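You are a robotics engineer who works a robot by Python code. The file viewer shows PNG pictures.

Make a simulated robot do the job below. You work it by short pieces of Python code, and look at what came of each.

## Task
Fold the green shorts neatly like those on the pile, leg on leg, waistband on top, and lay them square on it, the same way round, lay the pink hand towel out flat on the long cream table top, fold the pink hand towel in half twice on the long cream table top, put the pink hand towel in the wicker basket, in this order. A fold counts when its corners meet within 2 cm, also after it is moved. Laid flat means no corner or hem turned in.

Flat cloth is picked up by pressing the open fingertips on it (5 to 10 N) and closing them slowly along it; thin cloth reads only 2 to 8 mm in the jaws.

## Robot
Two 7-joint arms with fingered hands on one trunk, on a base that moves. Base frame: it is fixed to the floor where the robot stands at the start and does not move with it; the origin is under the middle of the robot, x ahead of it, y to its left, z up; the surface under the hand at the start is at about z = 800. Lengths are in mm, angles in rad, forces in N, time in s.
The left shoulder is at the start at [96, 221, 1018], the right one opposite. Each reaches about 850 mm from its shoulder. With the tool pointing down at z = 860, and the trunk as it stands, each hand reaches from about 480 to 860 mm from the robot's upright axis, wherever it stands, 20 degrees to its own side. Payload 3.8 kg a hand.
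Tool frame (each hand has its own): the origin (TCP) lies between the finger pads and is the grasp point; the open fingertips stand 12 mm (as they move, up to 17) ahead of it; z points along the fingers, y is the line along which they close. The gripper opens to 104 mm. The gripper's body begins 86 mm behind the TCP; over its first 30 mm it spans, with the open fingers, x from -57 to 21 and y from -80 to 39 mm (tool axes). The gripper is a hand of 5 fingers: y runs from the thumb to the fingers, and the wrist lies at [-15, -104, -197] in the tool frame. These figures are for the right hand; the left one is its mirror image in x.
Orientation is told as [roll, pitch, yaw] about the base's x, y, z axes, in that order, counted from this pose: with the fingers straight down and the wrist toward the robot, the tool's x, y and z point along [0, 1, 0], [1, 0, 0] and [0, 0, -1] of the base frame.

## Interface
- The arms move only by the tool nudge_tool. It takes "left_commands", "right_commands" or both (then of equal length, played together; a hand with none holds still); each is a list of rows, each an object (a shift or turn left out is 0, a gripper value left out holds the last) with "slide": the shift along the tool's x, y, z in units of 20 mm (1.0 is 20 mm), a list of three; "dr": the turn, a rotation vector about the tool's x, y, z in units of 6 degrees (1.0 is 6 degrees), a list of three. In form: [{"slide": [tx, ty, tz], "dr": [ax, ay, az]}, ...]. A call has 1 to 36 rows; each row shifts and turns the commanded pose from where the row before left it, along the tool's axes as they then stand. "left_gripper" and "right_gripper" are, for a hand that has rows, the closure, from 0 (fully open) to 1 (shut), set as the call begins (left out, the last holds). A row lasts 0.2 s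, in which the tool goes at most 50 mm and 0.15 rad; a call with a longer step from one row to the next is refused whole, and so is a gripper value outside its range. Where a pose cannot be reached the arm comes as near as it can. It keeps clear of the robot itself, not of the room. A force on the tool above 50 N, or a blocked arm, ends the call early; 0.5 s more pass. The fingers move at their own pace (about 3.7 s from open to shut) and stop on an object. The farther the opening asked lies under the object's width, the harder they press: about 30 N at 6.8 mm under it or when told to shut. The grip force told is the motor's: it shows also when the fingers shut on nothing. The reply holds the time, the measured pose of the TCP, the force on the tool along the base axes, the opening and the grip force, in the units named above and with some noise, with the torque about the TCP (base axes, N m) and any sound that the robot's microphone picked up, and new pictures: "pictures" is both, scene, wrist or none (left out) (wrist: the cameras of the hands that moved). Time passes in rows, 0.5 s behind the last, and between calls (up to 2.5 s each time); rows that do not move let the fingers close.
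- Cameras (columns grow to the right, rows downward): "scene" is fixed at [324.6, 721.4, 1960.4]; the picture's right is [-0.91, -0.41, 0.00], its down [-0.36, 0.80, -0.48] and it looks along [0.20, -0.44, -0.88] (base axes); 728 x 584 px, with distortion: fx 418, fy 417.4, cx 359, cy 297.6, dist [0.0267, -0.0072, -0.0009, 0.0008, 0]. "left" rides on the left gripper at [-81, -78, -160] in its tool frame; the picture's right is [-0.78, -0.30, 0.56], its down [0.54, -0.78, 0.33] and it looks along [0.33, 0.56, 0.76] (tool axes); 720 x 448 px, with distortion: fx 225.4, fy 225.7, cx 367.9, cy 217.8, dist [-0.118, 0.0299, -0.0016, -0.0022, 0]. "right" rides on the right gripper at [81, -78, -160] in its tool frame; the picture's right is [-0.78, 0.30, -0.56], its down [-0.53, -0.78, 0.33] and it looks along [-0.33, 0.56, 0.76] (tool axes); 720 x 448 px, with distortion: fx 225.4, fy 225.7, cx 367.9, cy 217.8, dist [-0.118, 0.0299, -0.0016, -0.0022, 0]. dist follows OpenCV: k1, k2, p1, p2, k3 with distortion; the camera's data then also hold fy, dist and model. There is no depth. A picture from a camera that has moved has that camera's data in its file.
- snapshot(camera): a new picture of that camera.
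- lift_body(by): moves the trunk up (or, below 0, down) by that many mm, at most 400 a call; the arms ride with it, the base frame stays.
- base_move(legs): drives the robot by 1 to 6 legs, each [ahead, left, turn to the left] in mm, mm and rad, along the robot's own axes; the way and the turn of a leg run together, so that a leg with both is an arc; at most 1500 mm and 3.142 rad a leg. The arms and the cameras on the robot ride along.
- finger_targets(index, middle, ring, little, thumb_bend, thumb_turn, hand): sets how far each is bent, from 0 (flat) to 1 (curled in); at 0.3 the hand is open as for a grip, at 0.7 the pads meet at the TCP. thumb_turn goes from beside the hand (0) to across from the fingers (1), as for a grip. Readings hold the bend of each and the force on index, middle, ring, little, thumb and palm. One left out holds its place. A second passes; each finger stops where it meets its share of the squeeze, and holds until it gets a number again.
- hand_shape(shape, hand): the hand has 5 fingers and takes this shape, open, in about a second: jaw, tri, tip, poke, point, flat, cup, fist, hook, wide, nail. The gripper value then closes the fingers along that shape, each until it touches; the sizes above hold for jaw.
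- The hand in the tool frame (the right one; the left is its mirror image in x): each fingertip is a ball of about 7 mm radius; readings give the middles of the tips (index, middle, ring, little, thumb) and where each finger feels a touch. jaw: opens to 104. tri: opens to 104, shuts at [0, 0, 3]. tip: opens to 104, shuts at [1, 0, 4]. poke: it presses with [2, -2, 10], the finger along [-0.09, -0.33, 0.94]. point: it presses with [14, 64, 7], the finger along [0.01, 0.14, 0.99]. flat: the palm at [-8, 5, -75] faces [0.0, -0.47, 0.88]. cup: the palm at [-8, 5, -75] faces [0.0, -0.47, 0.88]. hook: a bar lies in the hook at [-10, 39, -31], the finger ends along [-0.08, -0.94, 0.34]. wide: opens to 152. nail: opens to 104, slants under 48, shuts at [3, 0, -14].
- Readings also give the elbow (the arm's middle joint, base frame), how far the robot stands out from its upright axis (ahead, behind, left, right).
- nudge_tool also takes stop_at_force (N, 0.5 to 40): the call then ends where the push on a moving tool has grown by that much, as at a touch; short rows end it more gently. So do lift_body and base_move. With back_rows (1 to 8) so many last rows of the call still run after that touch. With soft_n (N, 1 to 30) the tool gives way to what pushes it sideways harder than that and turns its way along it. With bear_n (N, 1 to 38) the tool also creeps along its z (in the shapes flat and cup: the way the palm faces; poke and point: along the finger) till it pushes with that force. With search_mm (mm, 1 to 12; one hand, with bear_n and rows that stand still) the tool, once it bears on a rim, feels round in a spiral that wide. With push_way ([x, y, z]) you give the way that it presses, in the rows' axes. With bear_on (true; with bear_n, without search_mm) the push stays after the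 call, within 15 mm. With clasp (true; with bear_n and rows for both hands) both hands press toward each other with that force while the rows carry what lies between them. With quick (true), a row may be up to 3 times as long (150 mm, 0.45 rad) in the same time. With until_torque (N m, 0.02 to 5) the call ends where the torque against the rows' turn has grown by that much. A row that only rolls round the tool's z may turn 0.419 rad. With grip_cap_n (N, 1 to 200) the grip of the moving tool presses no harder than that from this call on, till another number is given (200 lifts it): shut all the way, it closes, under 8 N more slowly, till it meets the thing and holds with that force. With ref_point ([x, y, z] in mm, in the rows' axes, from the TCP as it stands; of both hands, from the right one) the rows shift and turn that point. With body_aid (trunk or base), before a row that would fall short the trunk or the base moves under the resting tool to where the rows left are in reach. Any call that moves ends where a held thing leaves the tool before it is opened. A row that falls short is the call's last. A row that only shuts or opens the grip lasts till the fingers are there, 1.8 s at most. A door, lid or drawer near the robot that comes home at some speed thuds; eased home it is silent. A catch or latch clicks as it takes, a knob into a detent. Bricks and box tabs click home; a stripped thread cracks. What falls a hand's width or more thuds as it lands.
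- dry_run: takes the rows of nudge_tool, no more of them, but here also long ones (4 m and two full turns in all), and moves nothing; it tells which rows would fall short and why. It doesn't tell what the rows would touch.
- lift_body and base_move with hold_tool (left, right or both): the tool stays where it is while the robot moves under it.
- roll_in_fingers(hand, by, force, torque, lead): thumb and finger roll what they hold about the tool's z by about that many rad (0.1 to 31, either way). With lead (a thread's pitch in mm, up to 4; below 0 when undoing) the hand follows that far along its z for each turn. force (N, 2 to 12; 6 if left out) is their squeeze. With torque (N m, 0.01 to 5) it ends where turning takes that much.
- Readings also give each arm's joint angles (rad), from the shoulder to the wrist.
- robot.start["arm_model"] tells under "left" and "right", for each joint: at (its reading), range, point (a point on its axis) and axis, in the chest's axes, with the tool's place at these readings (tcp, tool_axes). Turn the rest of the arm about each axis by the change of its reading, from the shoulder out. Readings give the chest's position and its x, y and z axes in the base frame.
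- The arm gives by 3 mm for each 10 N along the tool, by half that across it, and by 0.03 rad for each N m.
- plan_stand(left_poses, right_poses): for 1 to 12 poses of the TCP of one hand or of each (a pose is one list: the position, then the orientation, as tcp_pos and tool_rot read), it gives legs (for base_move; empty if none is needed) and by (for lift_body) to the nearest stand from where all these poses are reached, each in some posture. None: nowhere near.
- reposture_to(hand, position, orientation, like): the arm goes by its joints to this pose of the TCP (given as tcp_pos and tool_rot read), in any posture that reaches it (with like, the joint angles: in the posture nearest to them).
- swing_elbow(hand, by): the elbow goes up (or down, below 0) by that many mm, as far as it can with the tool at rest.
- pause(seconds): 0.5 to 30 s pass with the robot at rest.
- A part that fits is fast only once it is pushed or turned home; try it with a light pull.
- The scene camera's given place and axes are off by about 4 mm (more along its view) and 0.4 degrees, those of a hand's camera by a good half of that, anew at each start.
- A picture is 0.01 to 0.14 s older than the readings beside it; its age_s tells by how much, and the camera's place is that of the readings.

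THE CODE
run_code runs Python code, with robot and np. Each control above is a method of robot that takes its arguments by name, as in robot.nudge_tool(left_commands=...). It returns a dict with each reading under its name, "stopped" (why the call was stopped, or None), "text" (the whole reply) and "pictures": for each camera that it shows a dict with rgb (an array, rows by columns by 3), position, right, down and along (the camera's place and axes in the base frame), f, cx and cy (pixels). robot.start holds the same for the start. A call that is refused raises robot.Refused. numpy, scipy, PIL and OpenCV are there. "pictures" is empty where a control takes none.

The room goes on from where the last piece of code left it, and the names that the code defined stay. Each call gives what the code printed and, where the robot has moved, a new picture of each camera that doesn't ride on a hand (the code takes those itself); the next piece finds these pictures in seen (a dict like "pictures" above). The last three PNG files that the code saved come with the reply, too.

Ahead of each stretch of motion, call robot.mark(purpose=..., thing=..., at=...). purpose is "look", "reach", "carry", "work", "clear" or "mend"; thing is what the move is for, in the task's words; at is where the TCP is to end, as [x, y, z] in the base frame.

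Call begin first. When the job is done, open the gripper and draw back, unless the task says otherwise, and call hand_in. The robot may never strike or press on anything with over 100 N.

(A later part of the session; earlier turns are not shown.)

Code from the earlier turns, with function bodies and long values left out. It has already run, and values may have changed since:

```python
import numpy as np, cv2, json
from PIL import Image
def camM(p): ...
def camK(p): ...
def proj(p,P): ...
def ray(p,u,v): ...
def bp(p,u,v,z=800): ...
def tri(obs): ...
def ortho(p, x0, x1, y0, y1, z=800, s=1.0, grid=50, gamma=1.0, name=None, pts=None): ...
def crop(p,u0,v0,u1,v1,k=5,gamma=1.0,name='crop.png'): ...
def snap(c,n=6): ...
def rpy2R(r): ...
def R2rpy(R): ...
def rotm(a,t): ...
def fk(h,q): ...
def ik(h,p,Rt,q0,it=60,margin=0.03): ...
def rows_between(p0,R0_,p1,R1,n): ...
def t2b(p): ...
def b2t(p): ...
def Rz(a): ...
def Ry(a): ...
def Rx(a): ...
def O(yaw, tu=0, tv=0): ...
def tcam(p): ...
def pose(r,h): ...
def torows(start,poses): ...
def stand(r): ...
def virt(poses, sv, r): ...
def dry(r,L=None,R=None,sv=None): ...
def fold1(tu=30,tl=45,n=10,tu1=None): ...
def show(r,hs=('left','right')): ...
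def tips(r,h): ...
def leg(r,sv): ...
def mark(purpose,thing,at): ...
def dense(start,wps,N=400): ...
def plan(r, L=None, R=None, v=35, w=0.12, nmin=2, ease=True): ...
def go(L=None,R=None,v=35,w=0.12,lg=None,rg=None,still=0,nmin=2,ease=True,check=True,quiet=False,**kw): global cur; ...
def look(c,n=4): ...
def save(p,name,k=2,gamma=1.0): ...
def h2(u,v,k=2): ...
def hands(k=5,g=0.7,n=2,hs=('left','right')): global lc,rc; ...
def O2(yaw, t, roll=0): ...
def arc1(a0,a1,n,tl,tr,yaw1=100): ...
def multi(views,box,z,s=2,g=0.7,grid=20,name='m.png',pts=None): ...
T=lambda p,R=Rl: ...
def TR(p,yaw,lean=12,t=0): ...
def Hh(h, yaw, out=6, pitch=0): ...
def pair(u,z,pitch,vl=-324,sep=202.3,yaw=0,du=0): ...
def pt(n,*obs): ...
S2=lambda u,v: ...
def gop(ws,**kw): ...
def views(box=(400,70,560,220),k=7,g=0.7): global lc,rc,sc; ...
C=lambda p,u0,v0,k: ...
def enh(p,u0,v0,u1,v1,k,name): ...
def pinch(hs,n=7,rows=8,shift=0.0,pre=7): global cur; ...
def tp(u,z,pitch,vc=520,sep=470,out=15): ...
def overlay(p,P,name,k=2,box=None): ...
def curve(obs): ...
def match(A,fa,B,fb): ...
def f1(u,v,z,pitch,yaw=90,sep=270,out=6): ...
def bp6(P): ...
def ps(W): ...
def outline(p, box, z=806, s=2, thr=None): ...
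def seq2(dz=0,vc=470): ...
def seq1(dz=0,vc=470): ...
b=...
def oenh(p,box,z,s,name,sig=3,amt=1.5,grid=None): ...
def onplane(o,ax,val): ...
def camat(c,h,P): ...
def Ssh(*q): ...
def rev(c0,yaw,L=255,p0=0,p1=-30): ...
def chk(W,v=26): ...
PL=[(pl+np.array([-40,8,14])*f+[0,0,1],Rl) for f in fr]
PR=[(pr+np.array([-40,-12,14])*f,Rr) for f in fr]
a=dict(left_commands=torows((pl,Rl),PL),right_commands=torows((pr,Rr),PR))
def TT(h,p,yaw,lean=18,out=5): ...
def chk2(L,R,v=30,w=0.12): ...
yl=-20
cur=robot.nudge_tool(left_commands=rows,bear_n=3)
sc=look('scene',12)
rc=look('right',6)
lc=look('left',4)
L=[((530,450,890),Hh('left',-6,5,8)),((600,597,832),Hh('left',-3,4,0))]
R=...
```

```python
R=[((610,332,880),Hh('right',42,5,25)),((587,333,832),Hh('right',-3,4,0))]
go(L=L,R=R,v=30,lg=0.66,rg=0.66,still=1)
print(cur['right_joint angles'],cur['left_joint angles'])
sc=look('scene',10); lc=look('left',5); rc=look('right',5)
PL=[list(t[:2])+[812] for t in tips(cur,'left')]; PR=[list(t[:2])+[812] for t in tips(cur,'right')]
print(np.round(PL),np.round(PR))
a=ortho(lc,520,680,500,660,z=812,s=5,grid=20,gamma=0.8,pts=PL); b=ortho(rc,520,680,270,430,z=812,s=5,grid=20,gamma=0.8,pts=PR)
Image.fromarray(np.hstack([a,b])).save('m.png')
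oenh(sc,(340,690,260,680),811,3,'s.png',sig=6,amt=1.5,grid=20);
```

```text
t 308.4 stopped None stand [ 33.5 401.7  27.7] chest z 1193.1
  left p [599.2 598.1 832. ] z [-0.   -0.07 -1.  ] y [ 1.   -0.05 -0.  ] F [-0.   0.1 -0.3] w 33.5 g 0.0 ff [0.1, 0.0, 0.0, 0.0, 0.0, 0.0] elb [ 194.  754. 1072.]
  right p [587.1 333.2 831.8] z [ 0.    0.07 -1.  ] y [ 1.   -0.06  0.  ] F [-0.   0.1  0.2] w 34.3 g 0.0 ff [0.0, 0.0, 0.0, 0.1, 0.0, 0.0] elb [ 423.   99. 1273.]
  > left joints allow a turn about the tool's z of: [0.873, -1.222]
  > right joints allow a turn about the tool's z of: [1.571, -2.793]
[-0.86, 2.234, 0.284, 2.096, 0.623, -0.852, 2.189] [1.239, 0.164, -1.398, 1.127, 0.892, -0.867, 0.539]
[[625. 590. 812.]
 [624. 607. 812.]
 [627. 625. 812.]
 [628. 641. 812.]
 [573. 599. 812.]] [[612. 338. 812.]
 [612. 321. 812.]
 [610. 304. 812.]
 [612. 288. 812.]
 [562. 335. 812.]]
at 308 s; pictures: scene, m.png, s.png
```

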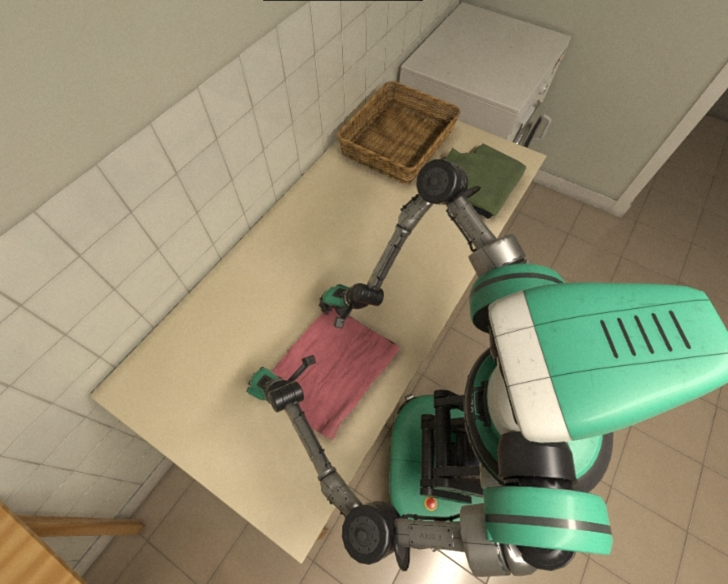

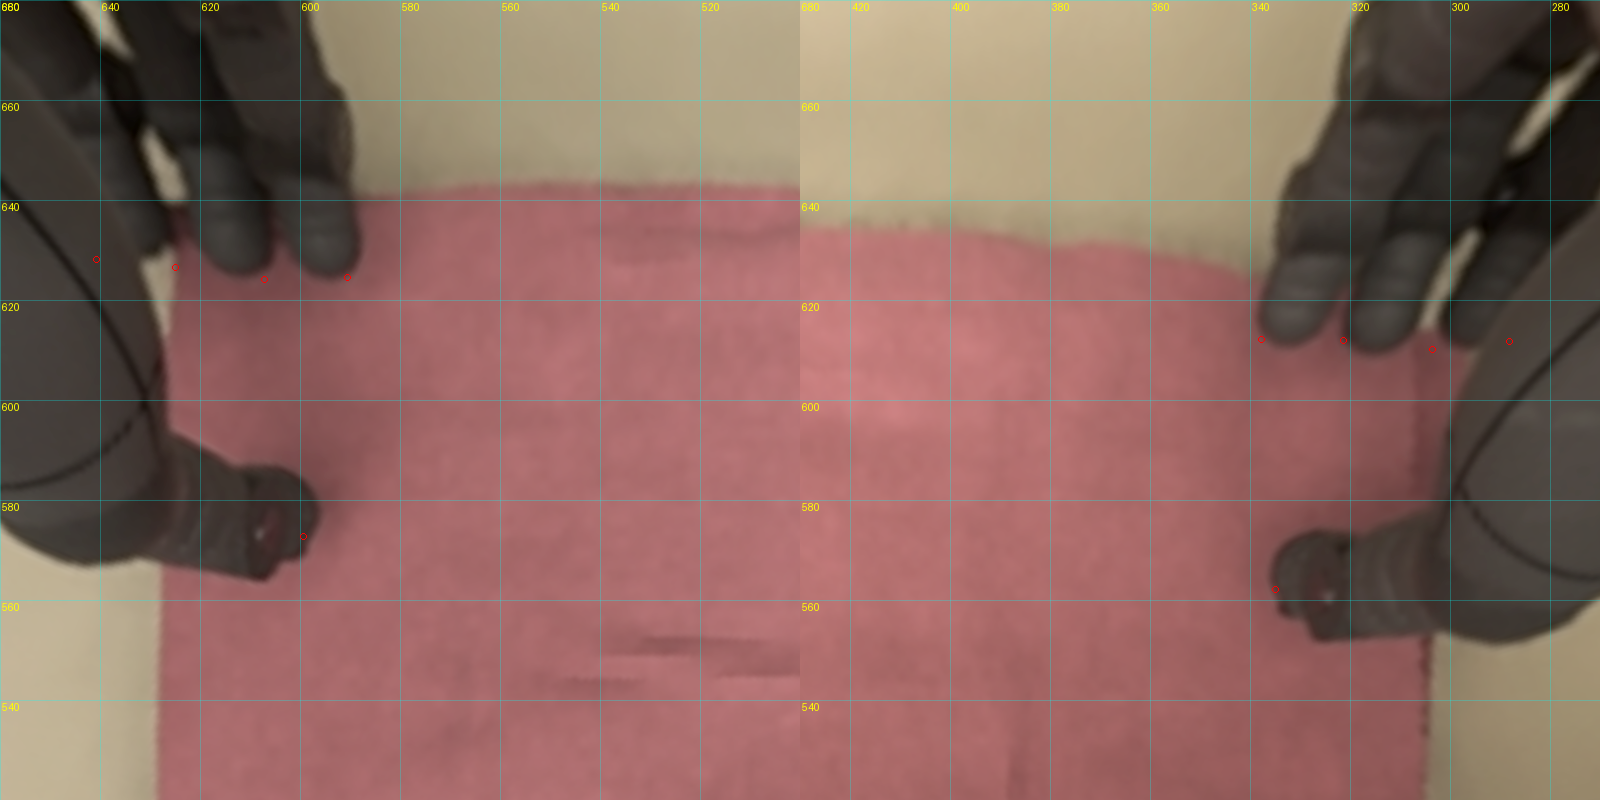

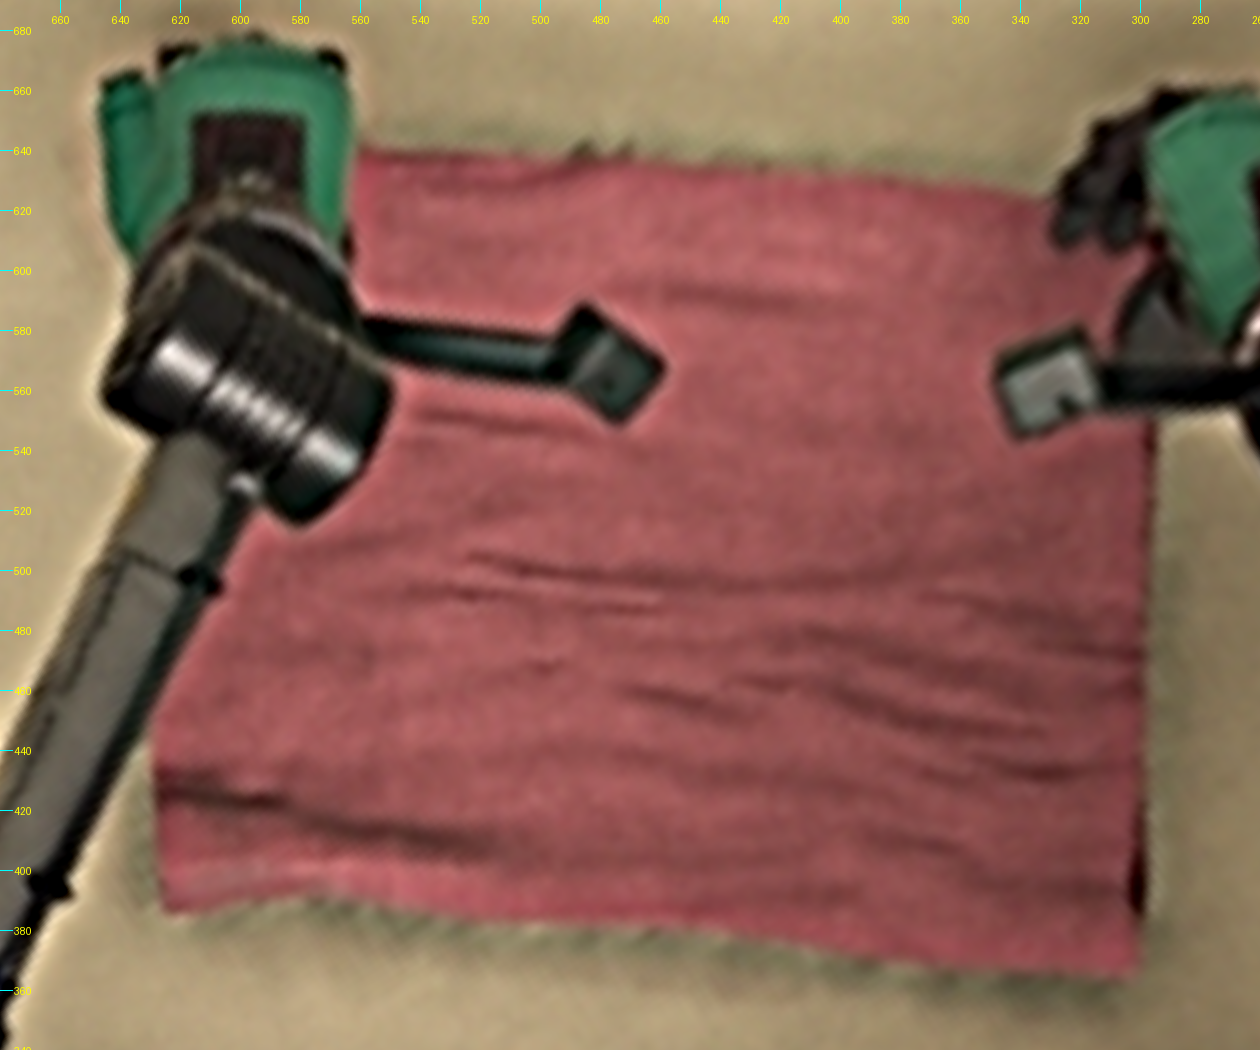

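```python
def chkl(W): return dry(cur,[w[0] for w in W],[w[1] for w in W])[:500]
sep=266
Wup=[f1(560,465,900,10,-3,sep,4),f1(600,467,1020,22,-2,sep,4),f1(745,470,1075,36,0,sep,4)]
Wdn=[f1(705,470,1042,40,0,sep,4),f1(620,470,1015,46,0,sep,4),f1(525,470,945,50,0,sep,4),f1(455,470,872,50,0,sep,4),f1(420,470,832,47,0,sep,4)]
print(chkl(Wup+Wdn)); print(chk(Wup,24)); print(chk(Wup+Wdn,30))
```

```text
right hand would fall short: row 6, 7, 8 (row 6: joint 1, 4, 6 at its end (1 is at the shoulder); short by 7.0 mm and 0.0 rad; another posture of the arm reaches the last pose; with body_aid the robot looks for a place from which the rows are in reach)
every row is in reach
right hand would fall short: row 23, 24, 25, 26, 27, 28 (row 23: joint 1, 4, 6 at its end (1 is at the shoulder); short by 15.0 mm and 0.017 rad; anot
at 308 s; pictures: scene
```

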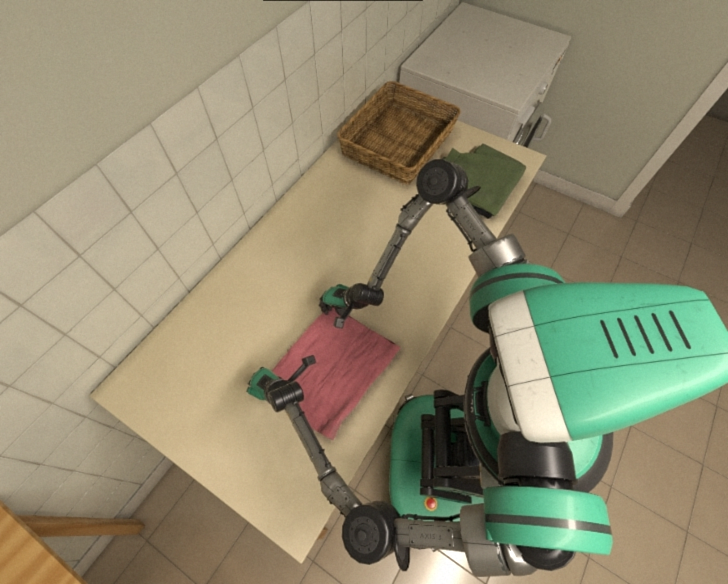

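```python
go(L=[((596.5,598,823),Hh('left',-3,4,0))],R=[((584,333,823),Hh('right',-3,4,0))],v=6,nmin=2,quiet=True)
pinch(['left','right'],n=7,rows=8,pre=6)
hands()
sc=look('scene',6); oenh(sc,(340,690,260,680),811,3,'s.png',sig=6,amt=1.5,grid=20);
```

```text
t 311.2 stopped None stand [ 33.5 401.7  27.7] chest z 1193.1
  left p [597.  597.2 819.2] z [ 0.   -0.07 -1.  ] y [ 1.   -0.05  0.  ] F [0.2 0.1 5.3] w 32.0 g 10.0 ff [0.0, 0.0, 0.0, 0.1, 0.1, 0.0] elb [ 192.  751. 1066.]
  right p [585.  333.2 819.6] z [ 0.01  0.06 -1.  ] y [ 1.   -0.05  0.  ] F [-0.7 -1.   6.9] w 35.1 g 0.1 ff [0.0, 0.1, 0.0, 0.0, 0.1, 0.0] elb [ 428.  102. 1264.]
  > left_mean force: [0.01, 0.24, 4.12]
  > right_mean force: [-0.17, -0.35, 4.39]
  > left joints allow a turn about the tool's z of: [0.873, -1.222]
  > right joints allow a turn about the tool's z of: [1.396, -2.618]
left [[617.5, 590.0, 816.7], [619.8, 607.3, 815.7], [579.9, 596.8, 817.6]]
right [[610.0, 337.9, 815.7], [608.5, 321.5, 814.8], [559.1, 335.3, 816.3]]
t 315.0 stopped None stand [ 33.5 401.7  27.7] chest z 1193.1
  left p [597.2 597.3 819.5] z [ 0.01 -0.07 -1.  ] y [ 1.   -0.05  0.01] F [1.5 0.7 6.2] w 6.6 g 29.8 ff [0.0, 0.1, 0.1, 0.0, 0.0, 0.1] elb [ 191.  751. 1065.]
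  right p [585.1 334.5 821.9] z [ 0.01  0.07 -1.  ] y [ 1.   -0.05  0.  ] F [-0.   0.7  7.7] w 0.0 g 30.2 ff [0.0, 0.0, 0.0, 0.0, 0.1, 0.0] elb [ 427.  102. 1266.]
  > left_mean force: [1.44, 0.53, 7.07]
  > right_mean force: [-0.04, 0.86, 7.63]
  > left joints allow a turn about the tool's z of: [0.873, -1.222]
  > right joints allow a turn about the tool's z of: [1.396, -2.618]
left [[-3.3, 11.9, 3.9], [10.0, 10.2, 3.1], [28.2, 4.6, 0.1], [43.8, 6.7, -11.8], [-0.7, -5.2, 0.0]]
right [[5.9, 4.8, 4.1], [-12.9, 4.3, 4.4], [-28.3, -0.2, 1.9], [-42.8, 2.0, -12.6], [-1.5, -13.5, 2.9]]
at 315 s; pictures: scene, hands.png, s.png
```

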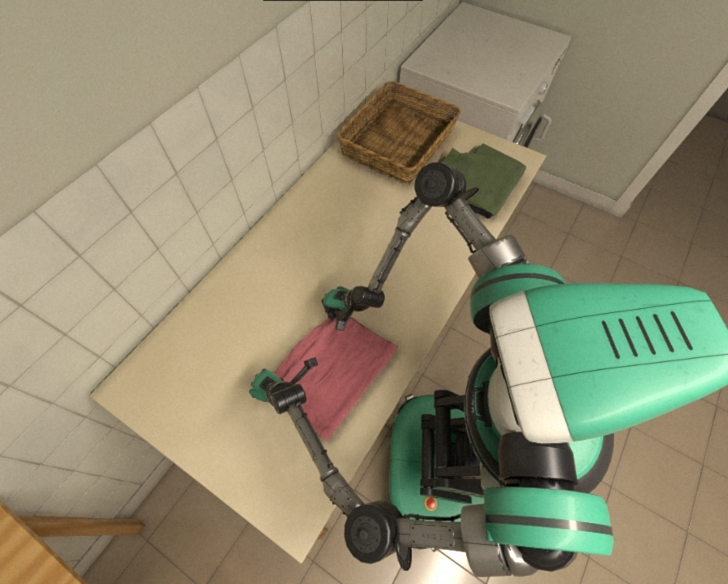

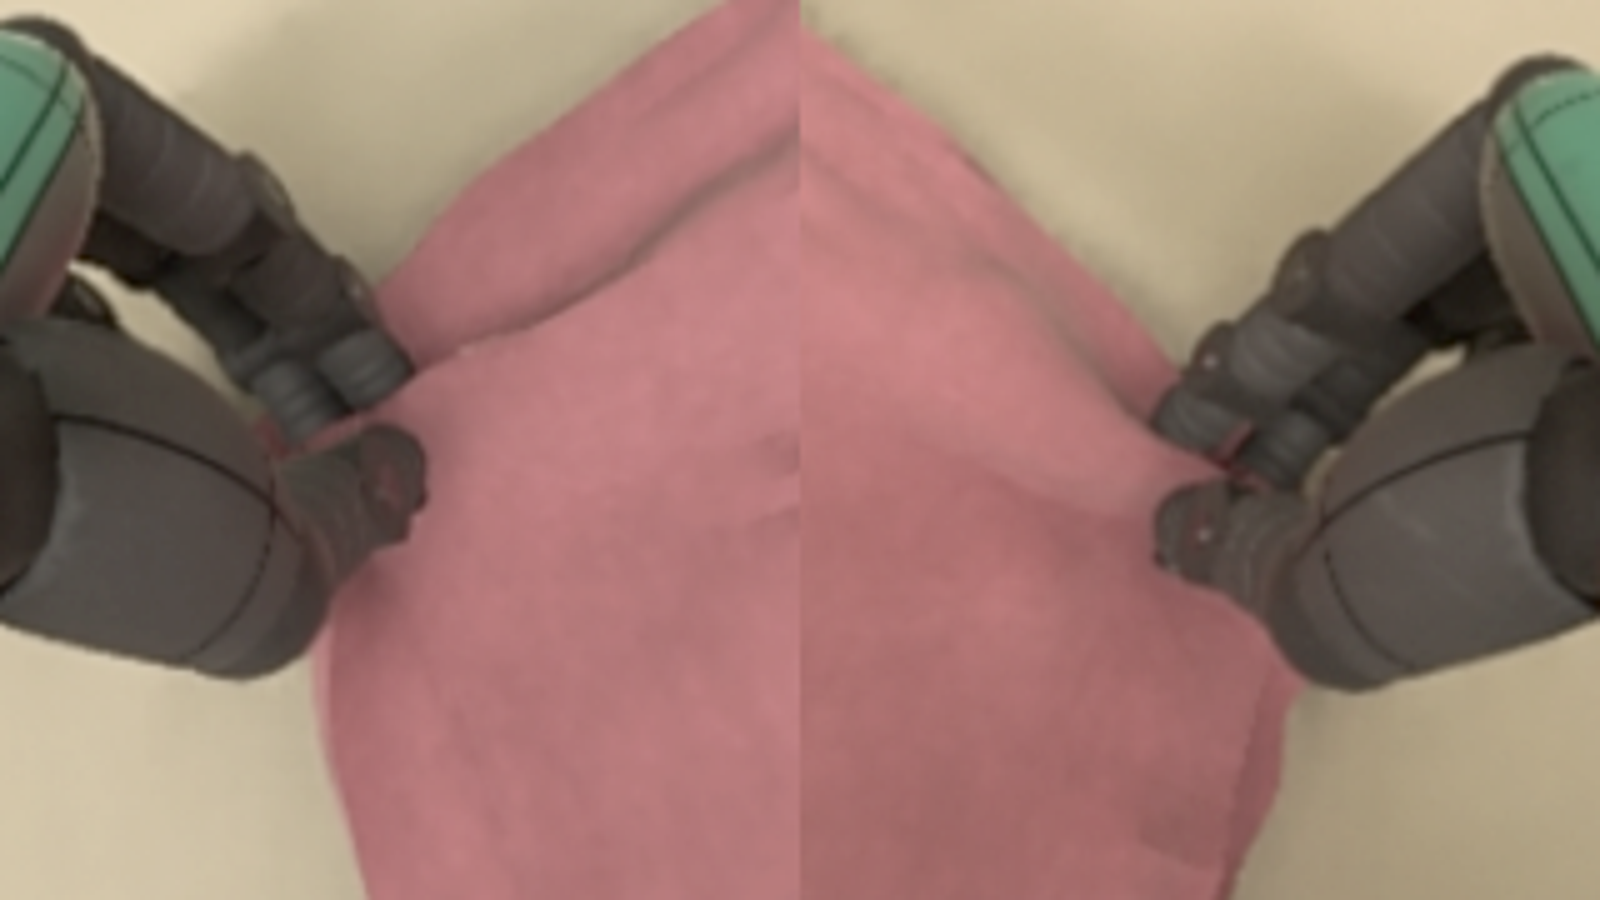

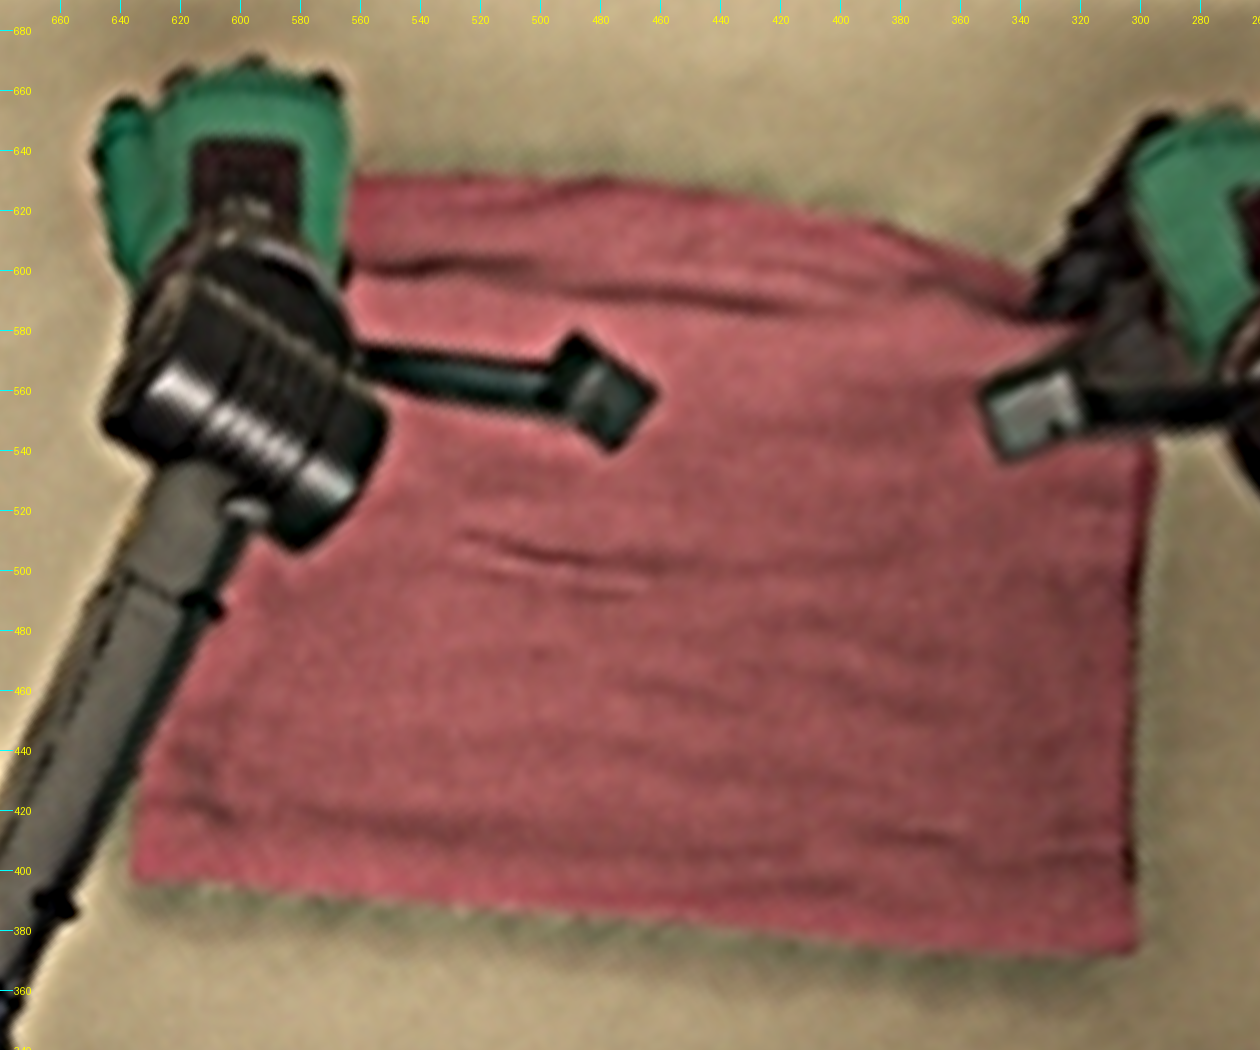

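```python
sep=265
w=f1(572,466,900,8,-2.7,sep,4)
mark('carry','pink hand towel',(745,337,1075))
go(L=[w[0]],R=[w[1]],v=16,still=1)
sc=look('scene',4); lc=look('left',3); rc=look('right',3)
crop(sc,230,270,420,450,6,0.8,'s.png')
crop(lc,320,130,720,448,3,0.8,'l.png')
crop(rc,0,130,400,448,3,0.8,'r.png')
```

```text
t 317.2 stopped None stand [ 33.5 401.7  27.7] chest z 1192.7
  left p [577.7 598.3 895.4] z [ 0.12 -0.08 -0.99] y [ 0.99 -0.04  0.12] F [-0.1 -0.1 -0.9] w 2.7 g 29.8 ff [0.0, 0.0, 0.0, 0.0, 0.0, 0.0] elb [ 165.  795. 1077.]
  right p [565.2 332.6 895.7] z [ 0.14  0.07 -0.99] y [ 0.99 -0.06  0.13] F [-0.2  1.  -0.2] w 0.0 g 29.8 ff [0.1, 0.0, 0.0, 0.1, 0.0, 0.0] elb [ 396.   64. 1291.]
  > left joints allow a turn about the tool's z of: [1.396, -1.745]
  > right joints allow a turn about the tool's z of: [1.396, -6.283]
at 317 s; pictures: scene, s.png, l.png, r.png
```

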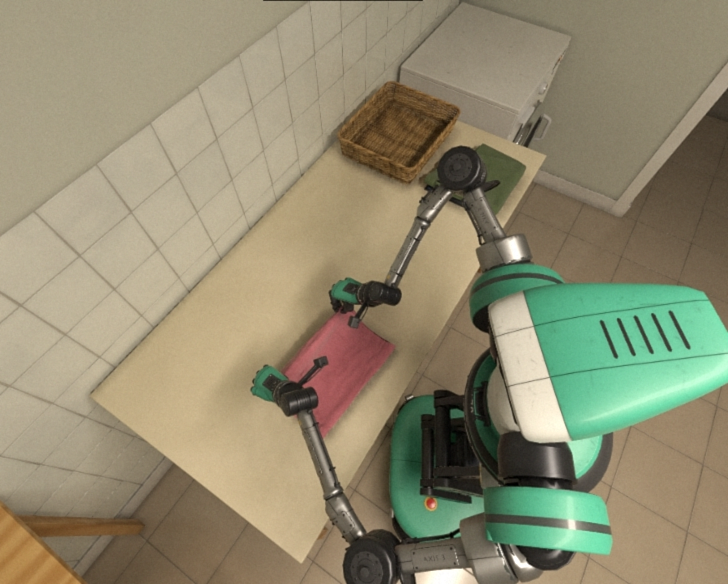

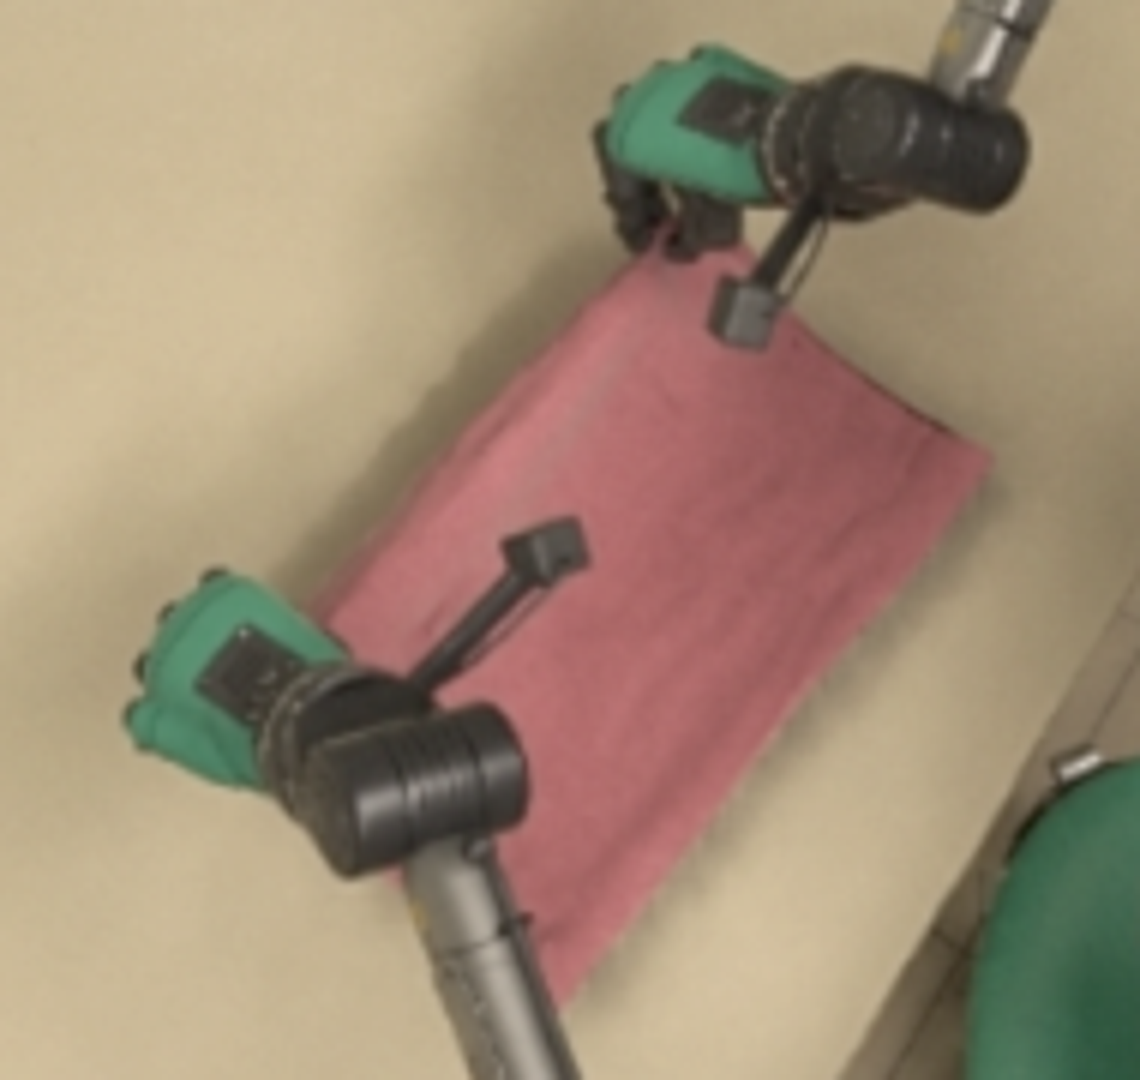

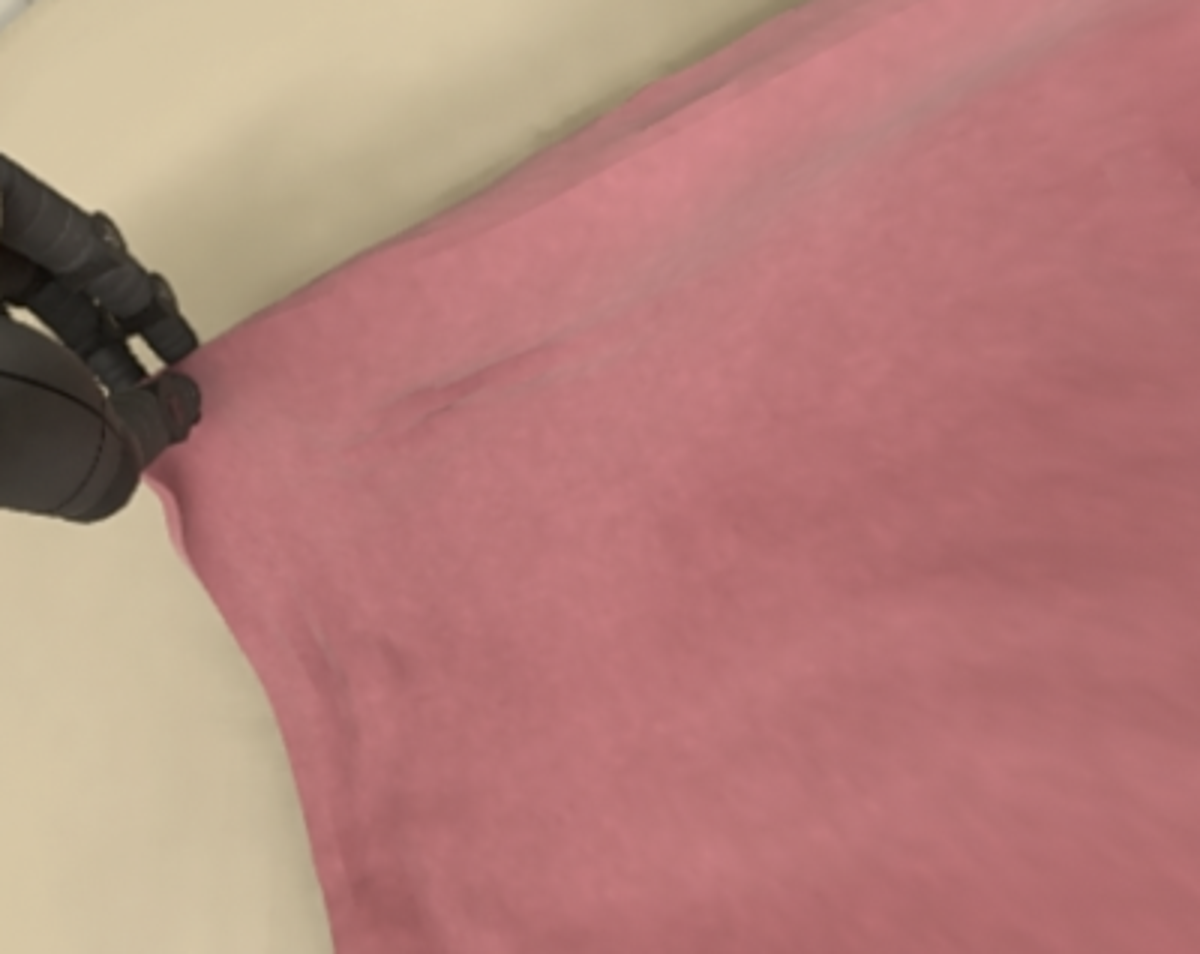

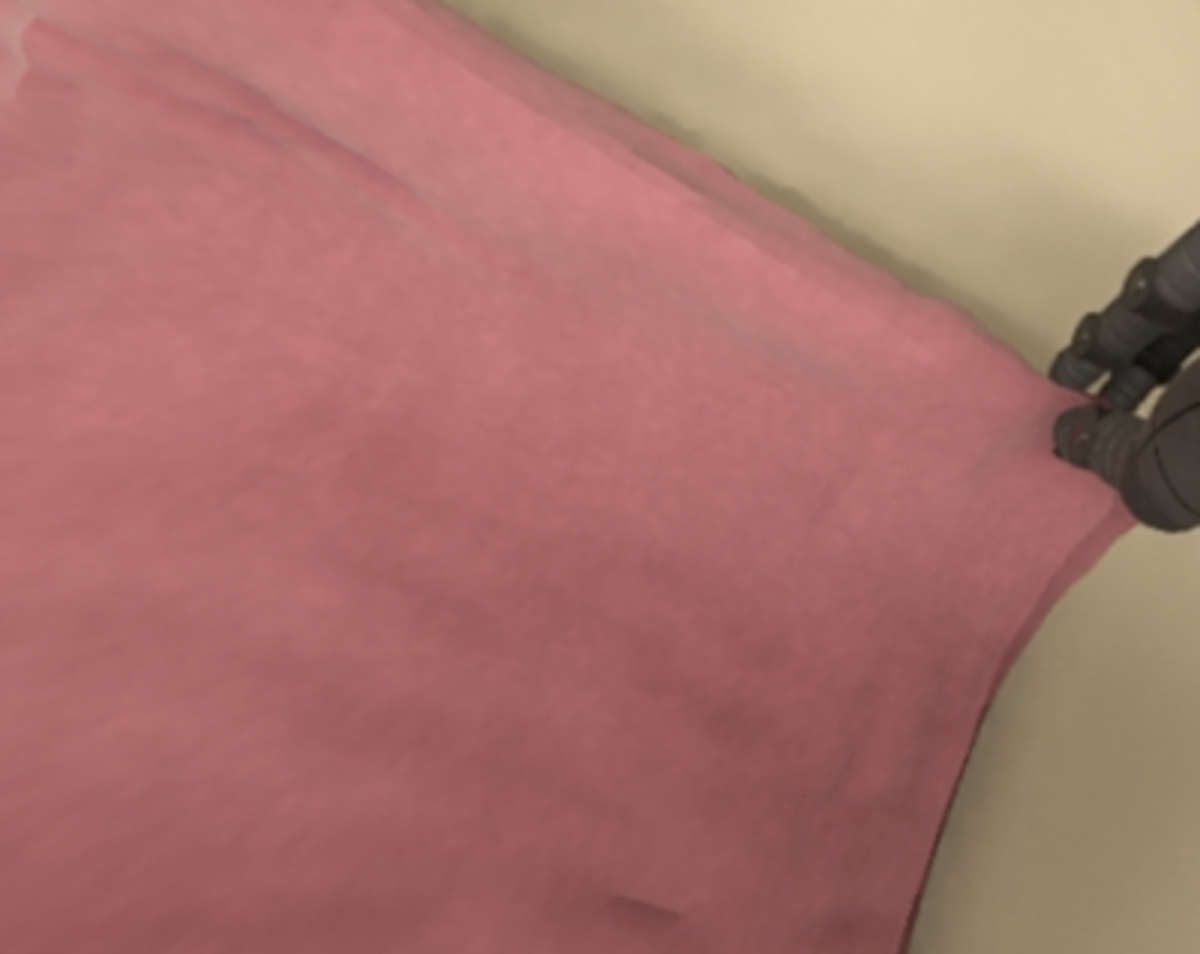

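```python
W=[f1(605,467,1010,22,-2,sep,4),f1(745,470,1072,36,0,sep,4)]
print(chk(W,24))
go(L=[w[0] for w in W],R=[w[1] for w in W],v=24,still=1)
Wdn=[f1(705,470,1038,40,0,sep,4),f1(625,470,1010,46,0,sep,4),f1(530,470,942,50,0,sep,4),f1(460,470,872,50,0,sep,4),f1(425,470,834,47,0,sep,4)]
t=chk(Wdn,18); print(t)
if 'short' in t:
    cur=robot.swing_elbow(hand='right',by=-250); show(cur); print(cur['right_joint angles']); print(chk(Wdn,18))
sc=look('scene',1); lc=look('left',1); rc=look('right',1)
crop(sc,150,200,350,400,6,0.8,'s.png')
crop(lc,320,180,720,448,3,0.8,'l.png')
crop(rc,0,180,400,448,3,0.8,'r.png')
```

```text
every row is in reach
t 320.7 stopped None stand [ 33.5 401.7  27.7] chest z 1192.2
  left p [ 744.5  602.6 1072.7] z [ 0.59 -0.06 -0.8 ] y [0.8  0.04 0.59] F [-0.4 -0.5 -0.9] w 2.3 g 29.7 ff [0.0, 0.0, 0.1, 0.0, 0.1, 0.1] elb [ 230.  722. 1132.]
  right p [ 744.6  337.6 1071.5] z [ 0.59  0.05 -0.8 ] y [ 0.81 -0.04  0.59] F [-0.1  0.7 -0.1] w 0.0 g 29.8 ff [0.0, 0.1, 0.0, 0.1, 0.1, 0.0] elb [ 384.   78. 1330.]
  > left joints allow a turn about the tool's z of: [0.175, -1.047]
  > right joints allow a turn about the tool's z of: [1.745, -6.283]
right hand would fall short: row 16, 17, 18, 19, 20, 21, 22, 23, 24 (row 16: joint 1, 4, 6 at its end (1 is at the shoulder); short by 11.0 mm and 0.0
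t 322.9 stopped None stand [ 33.5 401.7  27.7] chest z 1192.2
  left p [ 744.5  602.7 1072.8] z [ 0.59 -0.06 -0.8 ] y [0.8  0.04 0.59] F [-0.2 -0.2 -0.8] w 2.3 g 29.9 ff [0.1, 0.0, 0.0, 0.0, 0.1, 0.0] elb [ 231.  722. 1131.]
  right p [ 745.   337.6 1071.5] z [ 0.59  0.05 -0.8 ] y [ 0.81 -0.04  0.59] F [-0.   0.9 -0.3] w 0.0 g 29.9 ff [0.1, 0.0, 0.0, 0.0, 0.0, 0.1] elb [ 390.   29. 1215.]
  > right hand out of reach, approached as far as the arm can: row 1
[-1.1, 1.861, 1.096, 1.998, 0.3, -1.127, 1.672]
right hand would fall short: row 16, 17, 18, 19, 20, 21, 22, 23, 24 (row 16: joint 1, 4, 6 at its end (1 is at the shoulder); short by 11.0 mm and 0.0
at 323 s; pictures: scene, s.png, l.png, r.png
```

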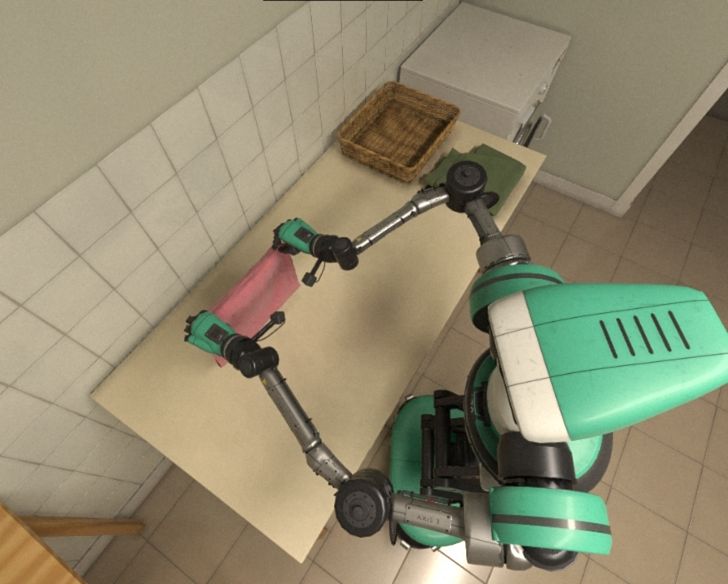

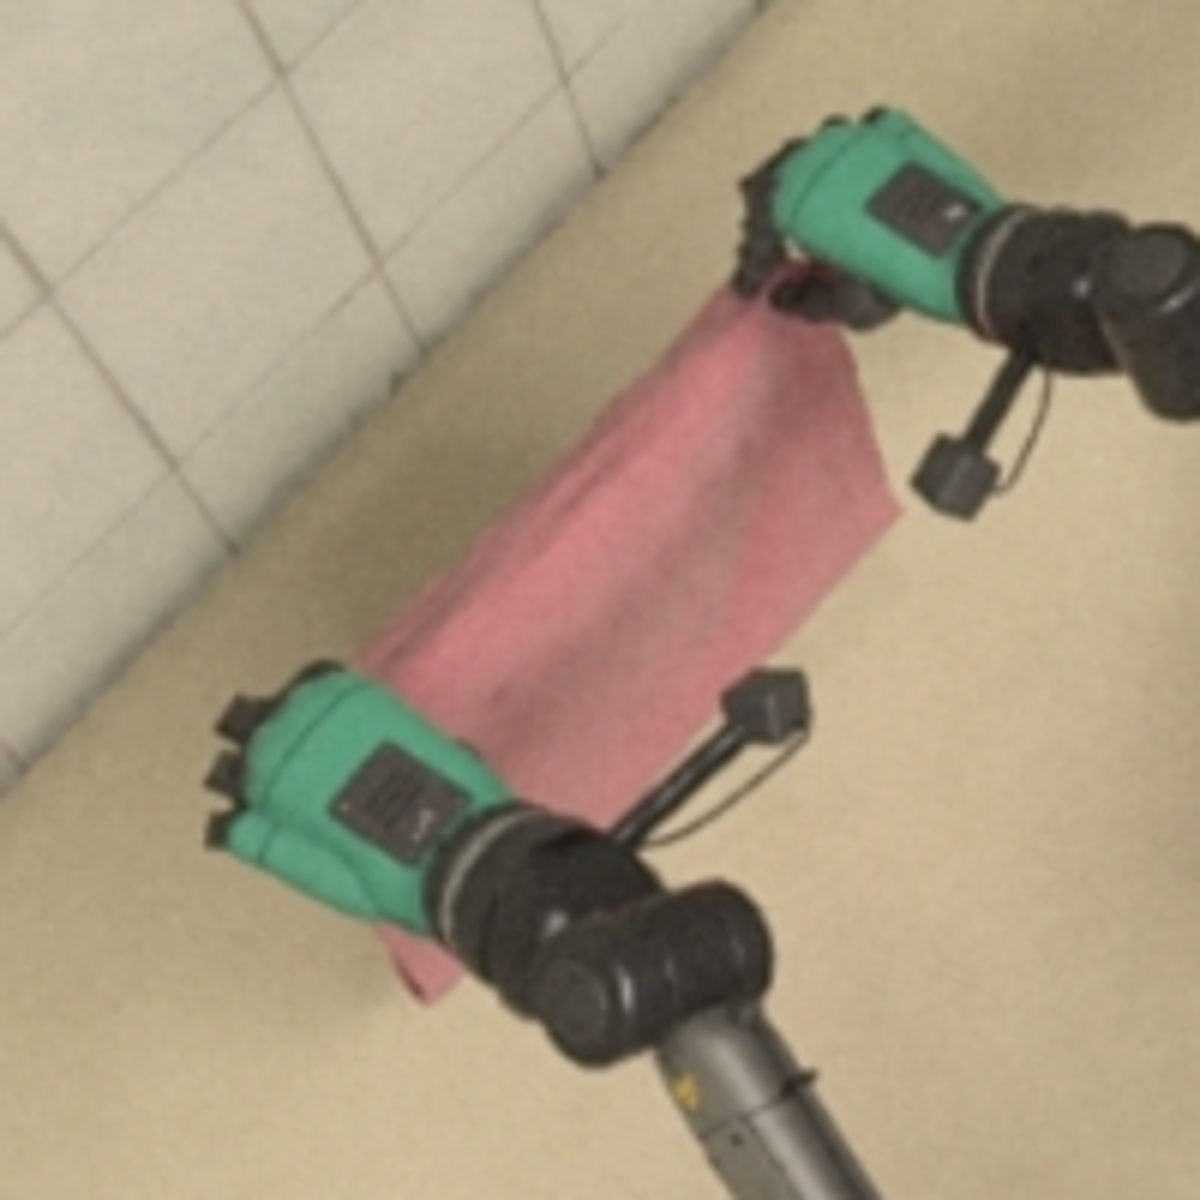

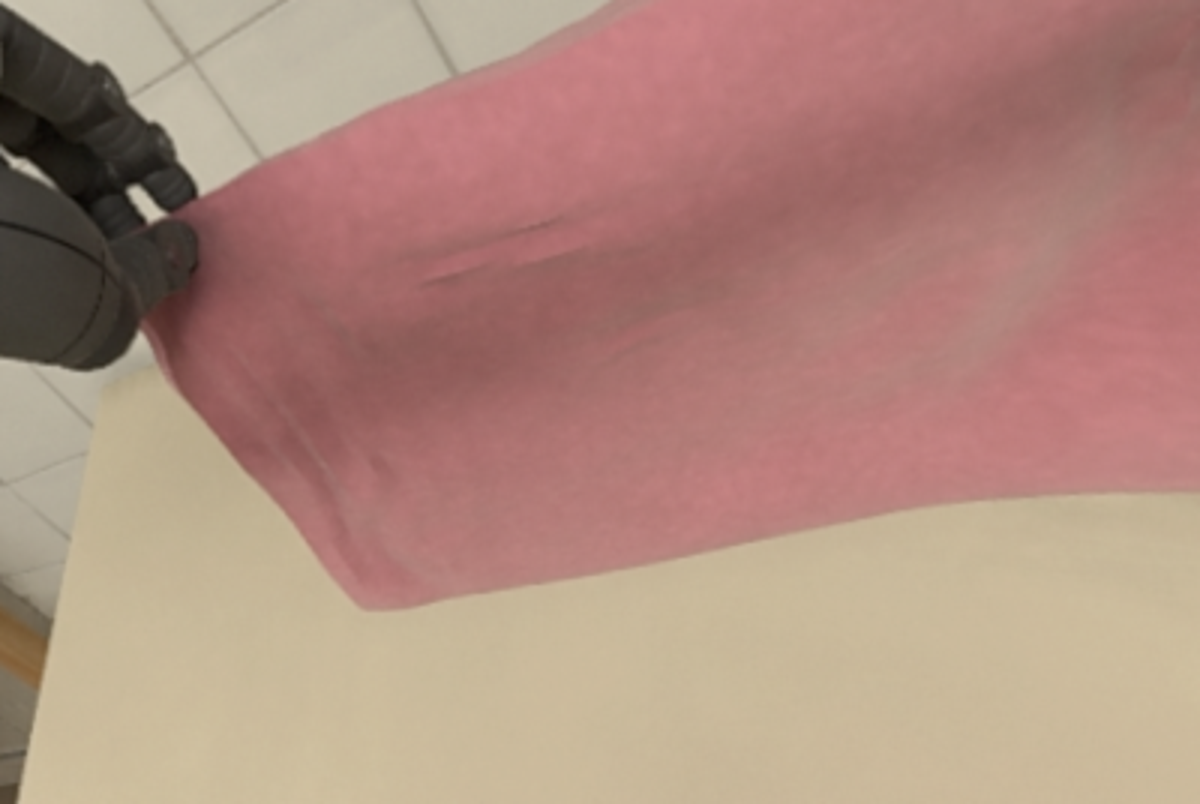

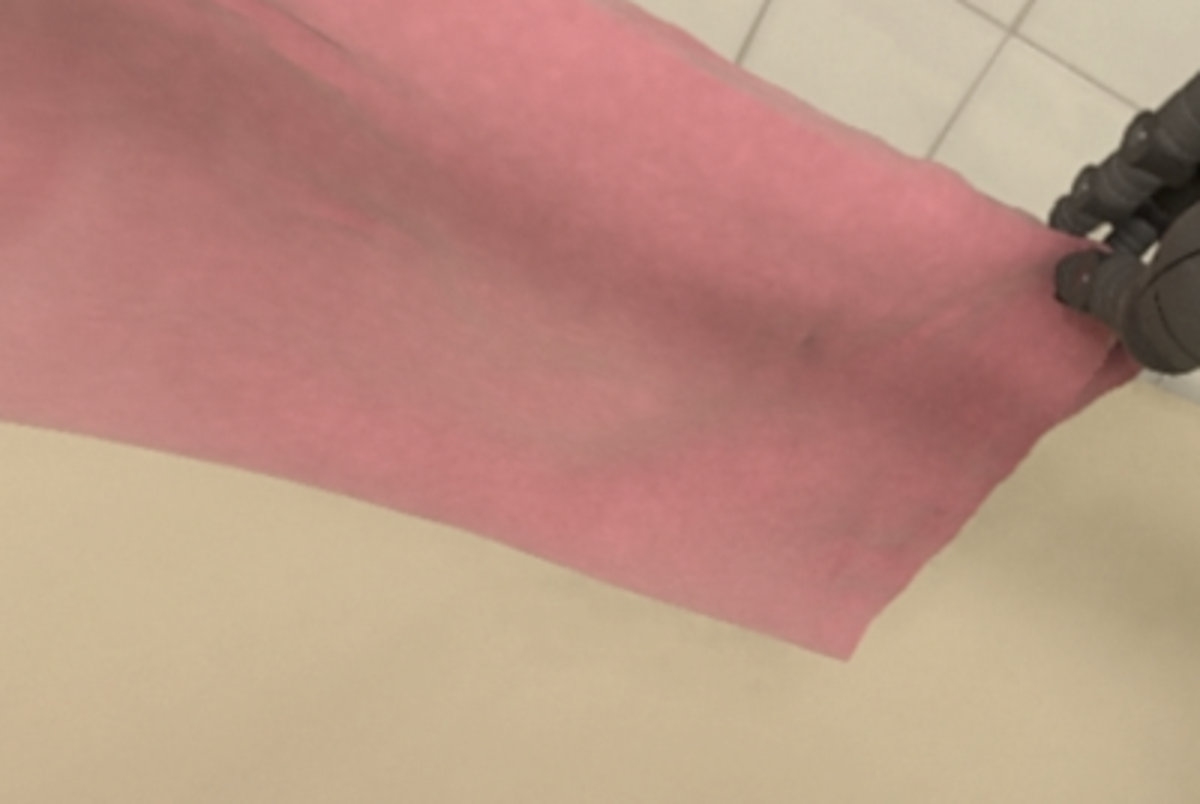

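```python
def dn(ue=425,vc=470,pit=(40,46,50,50,47),yaw=0,outR=4):
    W=[]
    for (u,z,f),p in zip([(705,1038,.1),(625,1010,.35),(530,942,.7),(460,872,.9),(425,834,1)],pit):
        u=u+(ue-425)*f; l,r=f1(u,470+(vc-470)*f,z,p,yaw*f,sep,4)
        W.append((l,(r[0],Hh('right',yaw*f,4+(outR-4)*f,p))))
    return W
for kw in [dict(pit=(34,32,30,30,30)),dict(pit=(36,36,36,38,40)),dict(pit=(34,30,26,26,35)),dict(vc=520),dict(vc=520,pit=(36,36,36,38,40)),dict(outR=20),dict(outR=20,pit=(36,36,36,38,40)),dict(ue=460,pit=(36,36,36,38,40)),dict(yaw=12,pit=(36,36,36,38,40)),dict(outR=-10,pit=(36,36,36,38,40))]:
    print(kw,chk(dn(**kw),18))
```

```text
{'pit': (34, 32, 30, 30, 30)} right hand would fall short: row 13, 14, 15, 16, 17, 18, 19 (row 13: joint 4 at its end (1 is at the shoulder); short by 9.0 mm and 0.0 rad; another p
{'pit': (36, 36, 36, 38, 40)} right hand would fall short: row 13, 14, 15, 16, 18, 23, 24, 25 (row 13: joint 4 at its end (1 is at the shoulder); short by 9.0 mm and 0.0 rad; anoth
{'pit': (34, 30, 26, 26, 35)} right hand would fall short: row 13, 14, 15, 16, 17, 18, 19, 20 (row 13: joint 4 at its end (1 is at the shoulder); short by 6.0 mm and 0.0 rad; anoth
{'vc': 520} right hand would fall short: row 15, 16, 17, 18, 19, 20, 21, 22, 23, 24, 25 (row 15: joint 1, 6 at its end (1 is at the shoulder); short by 5.0 mm and
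{'vc': 520, 'pit': (36, 36, 36, 38, 40)} right hand would fall short: row 19, 20, 21, 22, 23, 24, 25 (row 19: joint 1, 2, 4 at its end (1 is at the shoulder); short by 10.0 mm and 0.0 rad; an
{'outR': 20} right hand would fall short: row 16, 17, 18, 19, 20, 21, 22, 23, 24 (row 16: joint 1, 6 at its end (1 is at the shoulder); short by 10.0 mm and 0.017 
{'outR': 20, 'pit': (36, 36, 36, 38, 40)} right hand would fall short: row 13, 14, 15, 16, 17, 23, 24, 25 (row 13: joint 4 at its end (1 is at the shoulder); short by 17.0 mm and 0.017 rad; an
{'ue': 460, 'pit': (36, 36, 36, 38, 40)} right hand would fall short: row 20, 21, 22, 23, 24 (row 20: joint 1, 2 at its end (1 is at the shoulder); short by 11.0 mm and 0.017 rad; another pos
{'yaw': 12, 'pit': (36, 36, 36, 38, 40)} right hand would fall short: row 16, 17, 24, 25, 26 (row 16: joint 4 at its end (1 is at the shoulder); short by 16.0 mm and 0.017 rad; another postur
{'outR': -10, 'pit': (36, 36, 36, 38, 40)} right hand would fall short: row 14, 15, 21, 22, 23, 24, 25 (row 14: joint 4 at its end (1 is at the shoulder); short by 10.0 mm and 0.0 rad; another
at 323 s; pictures: scene
```

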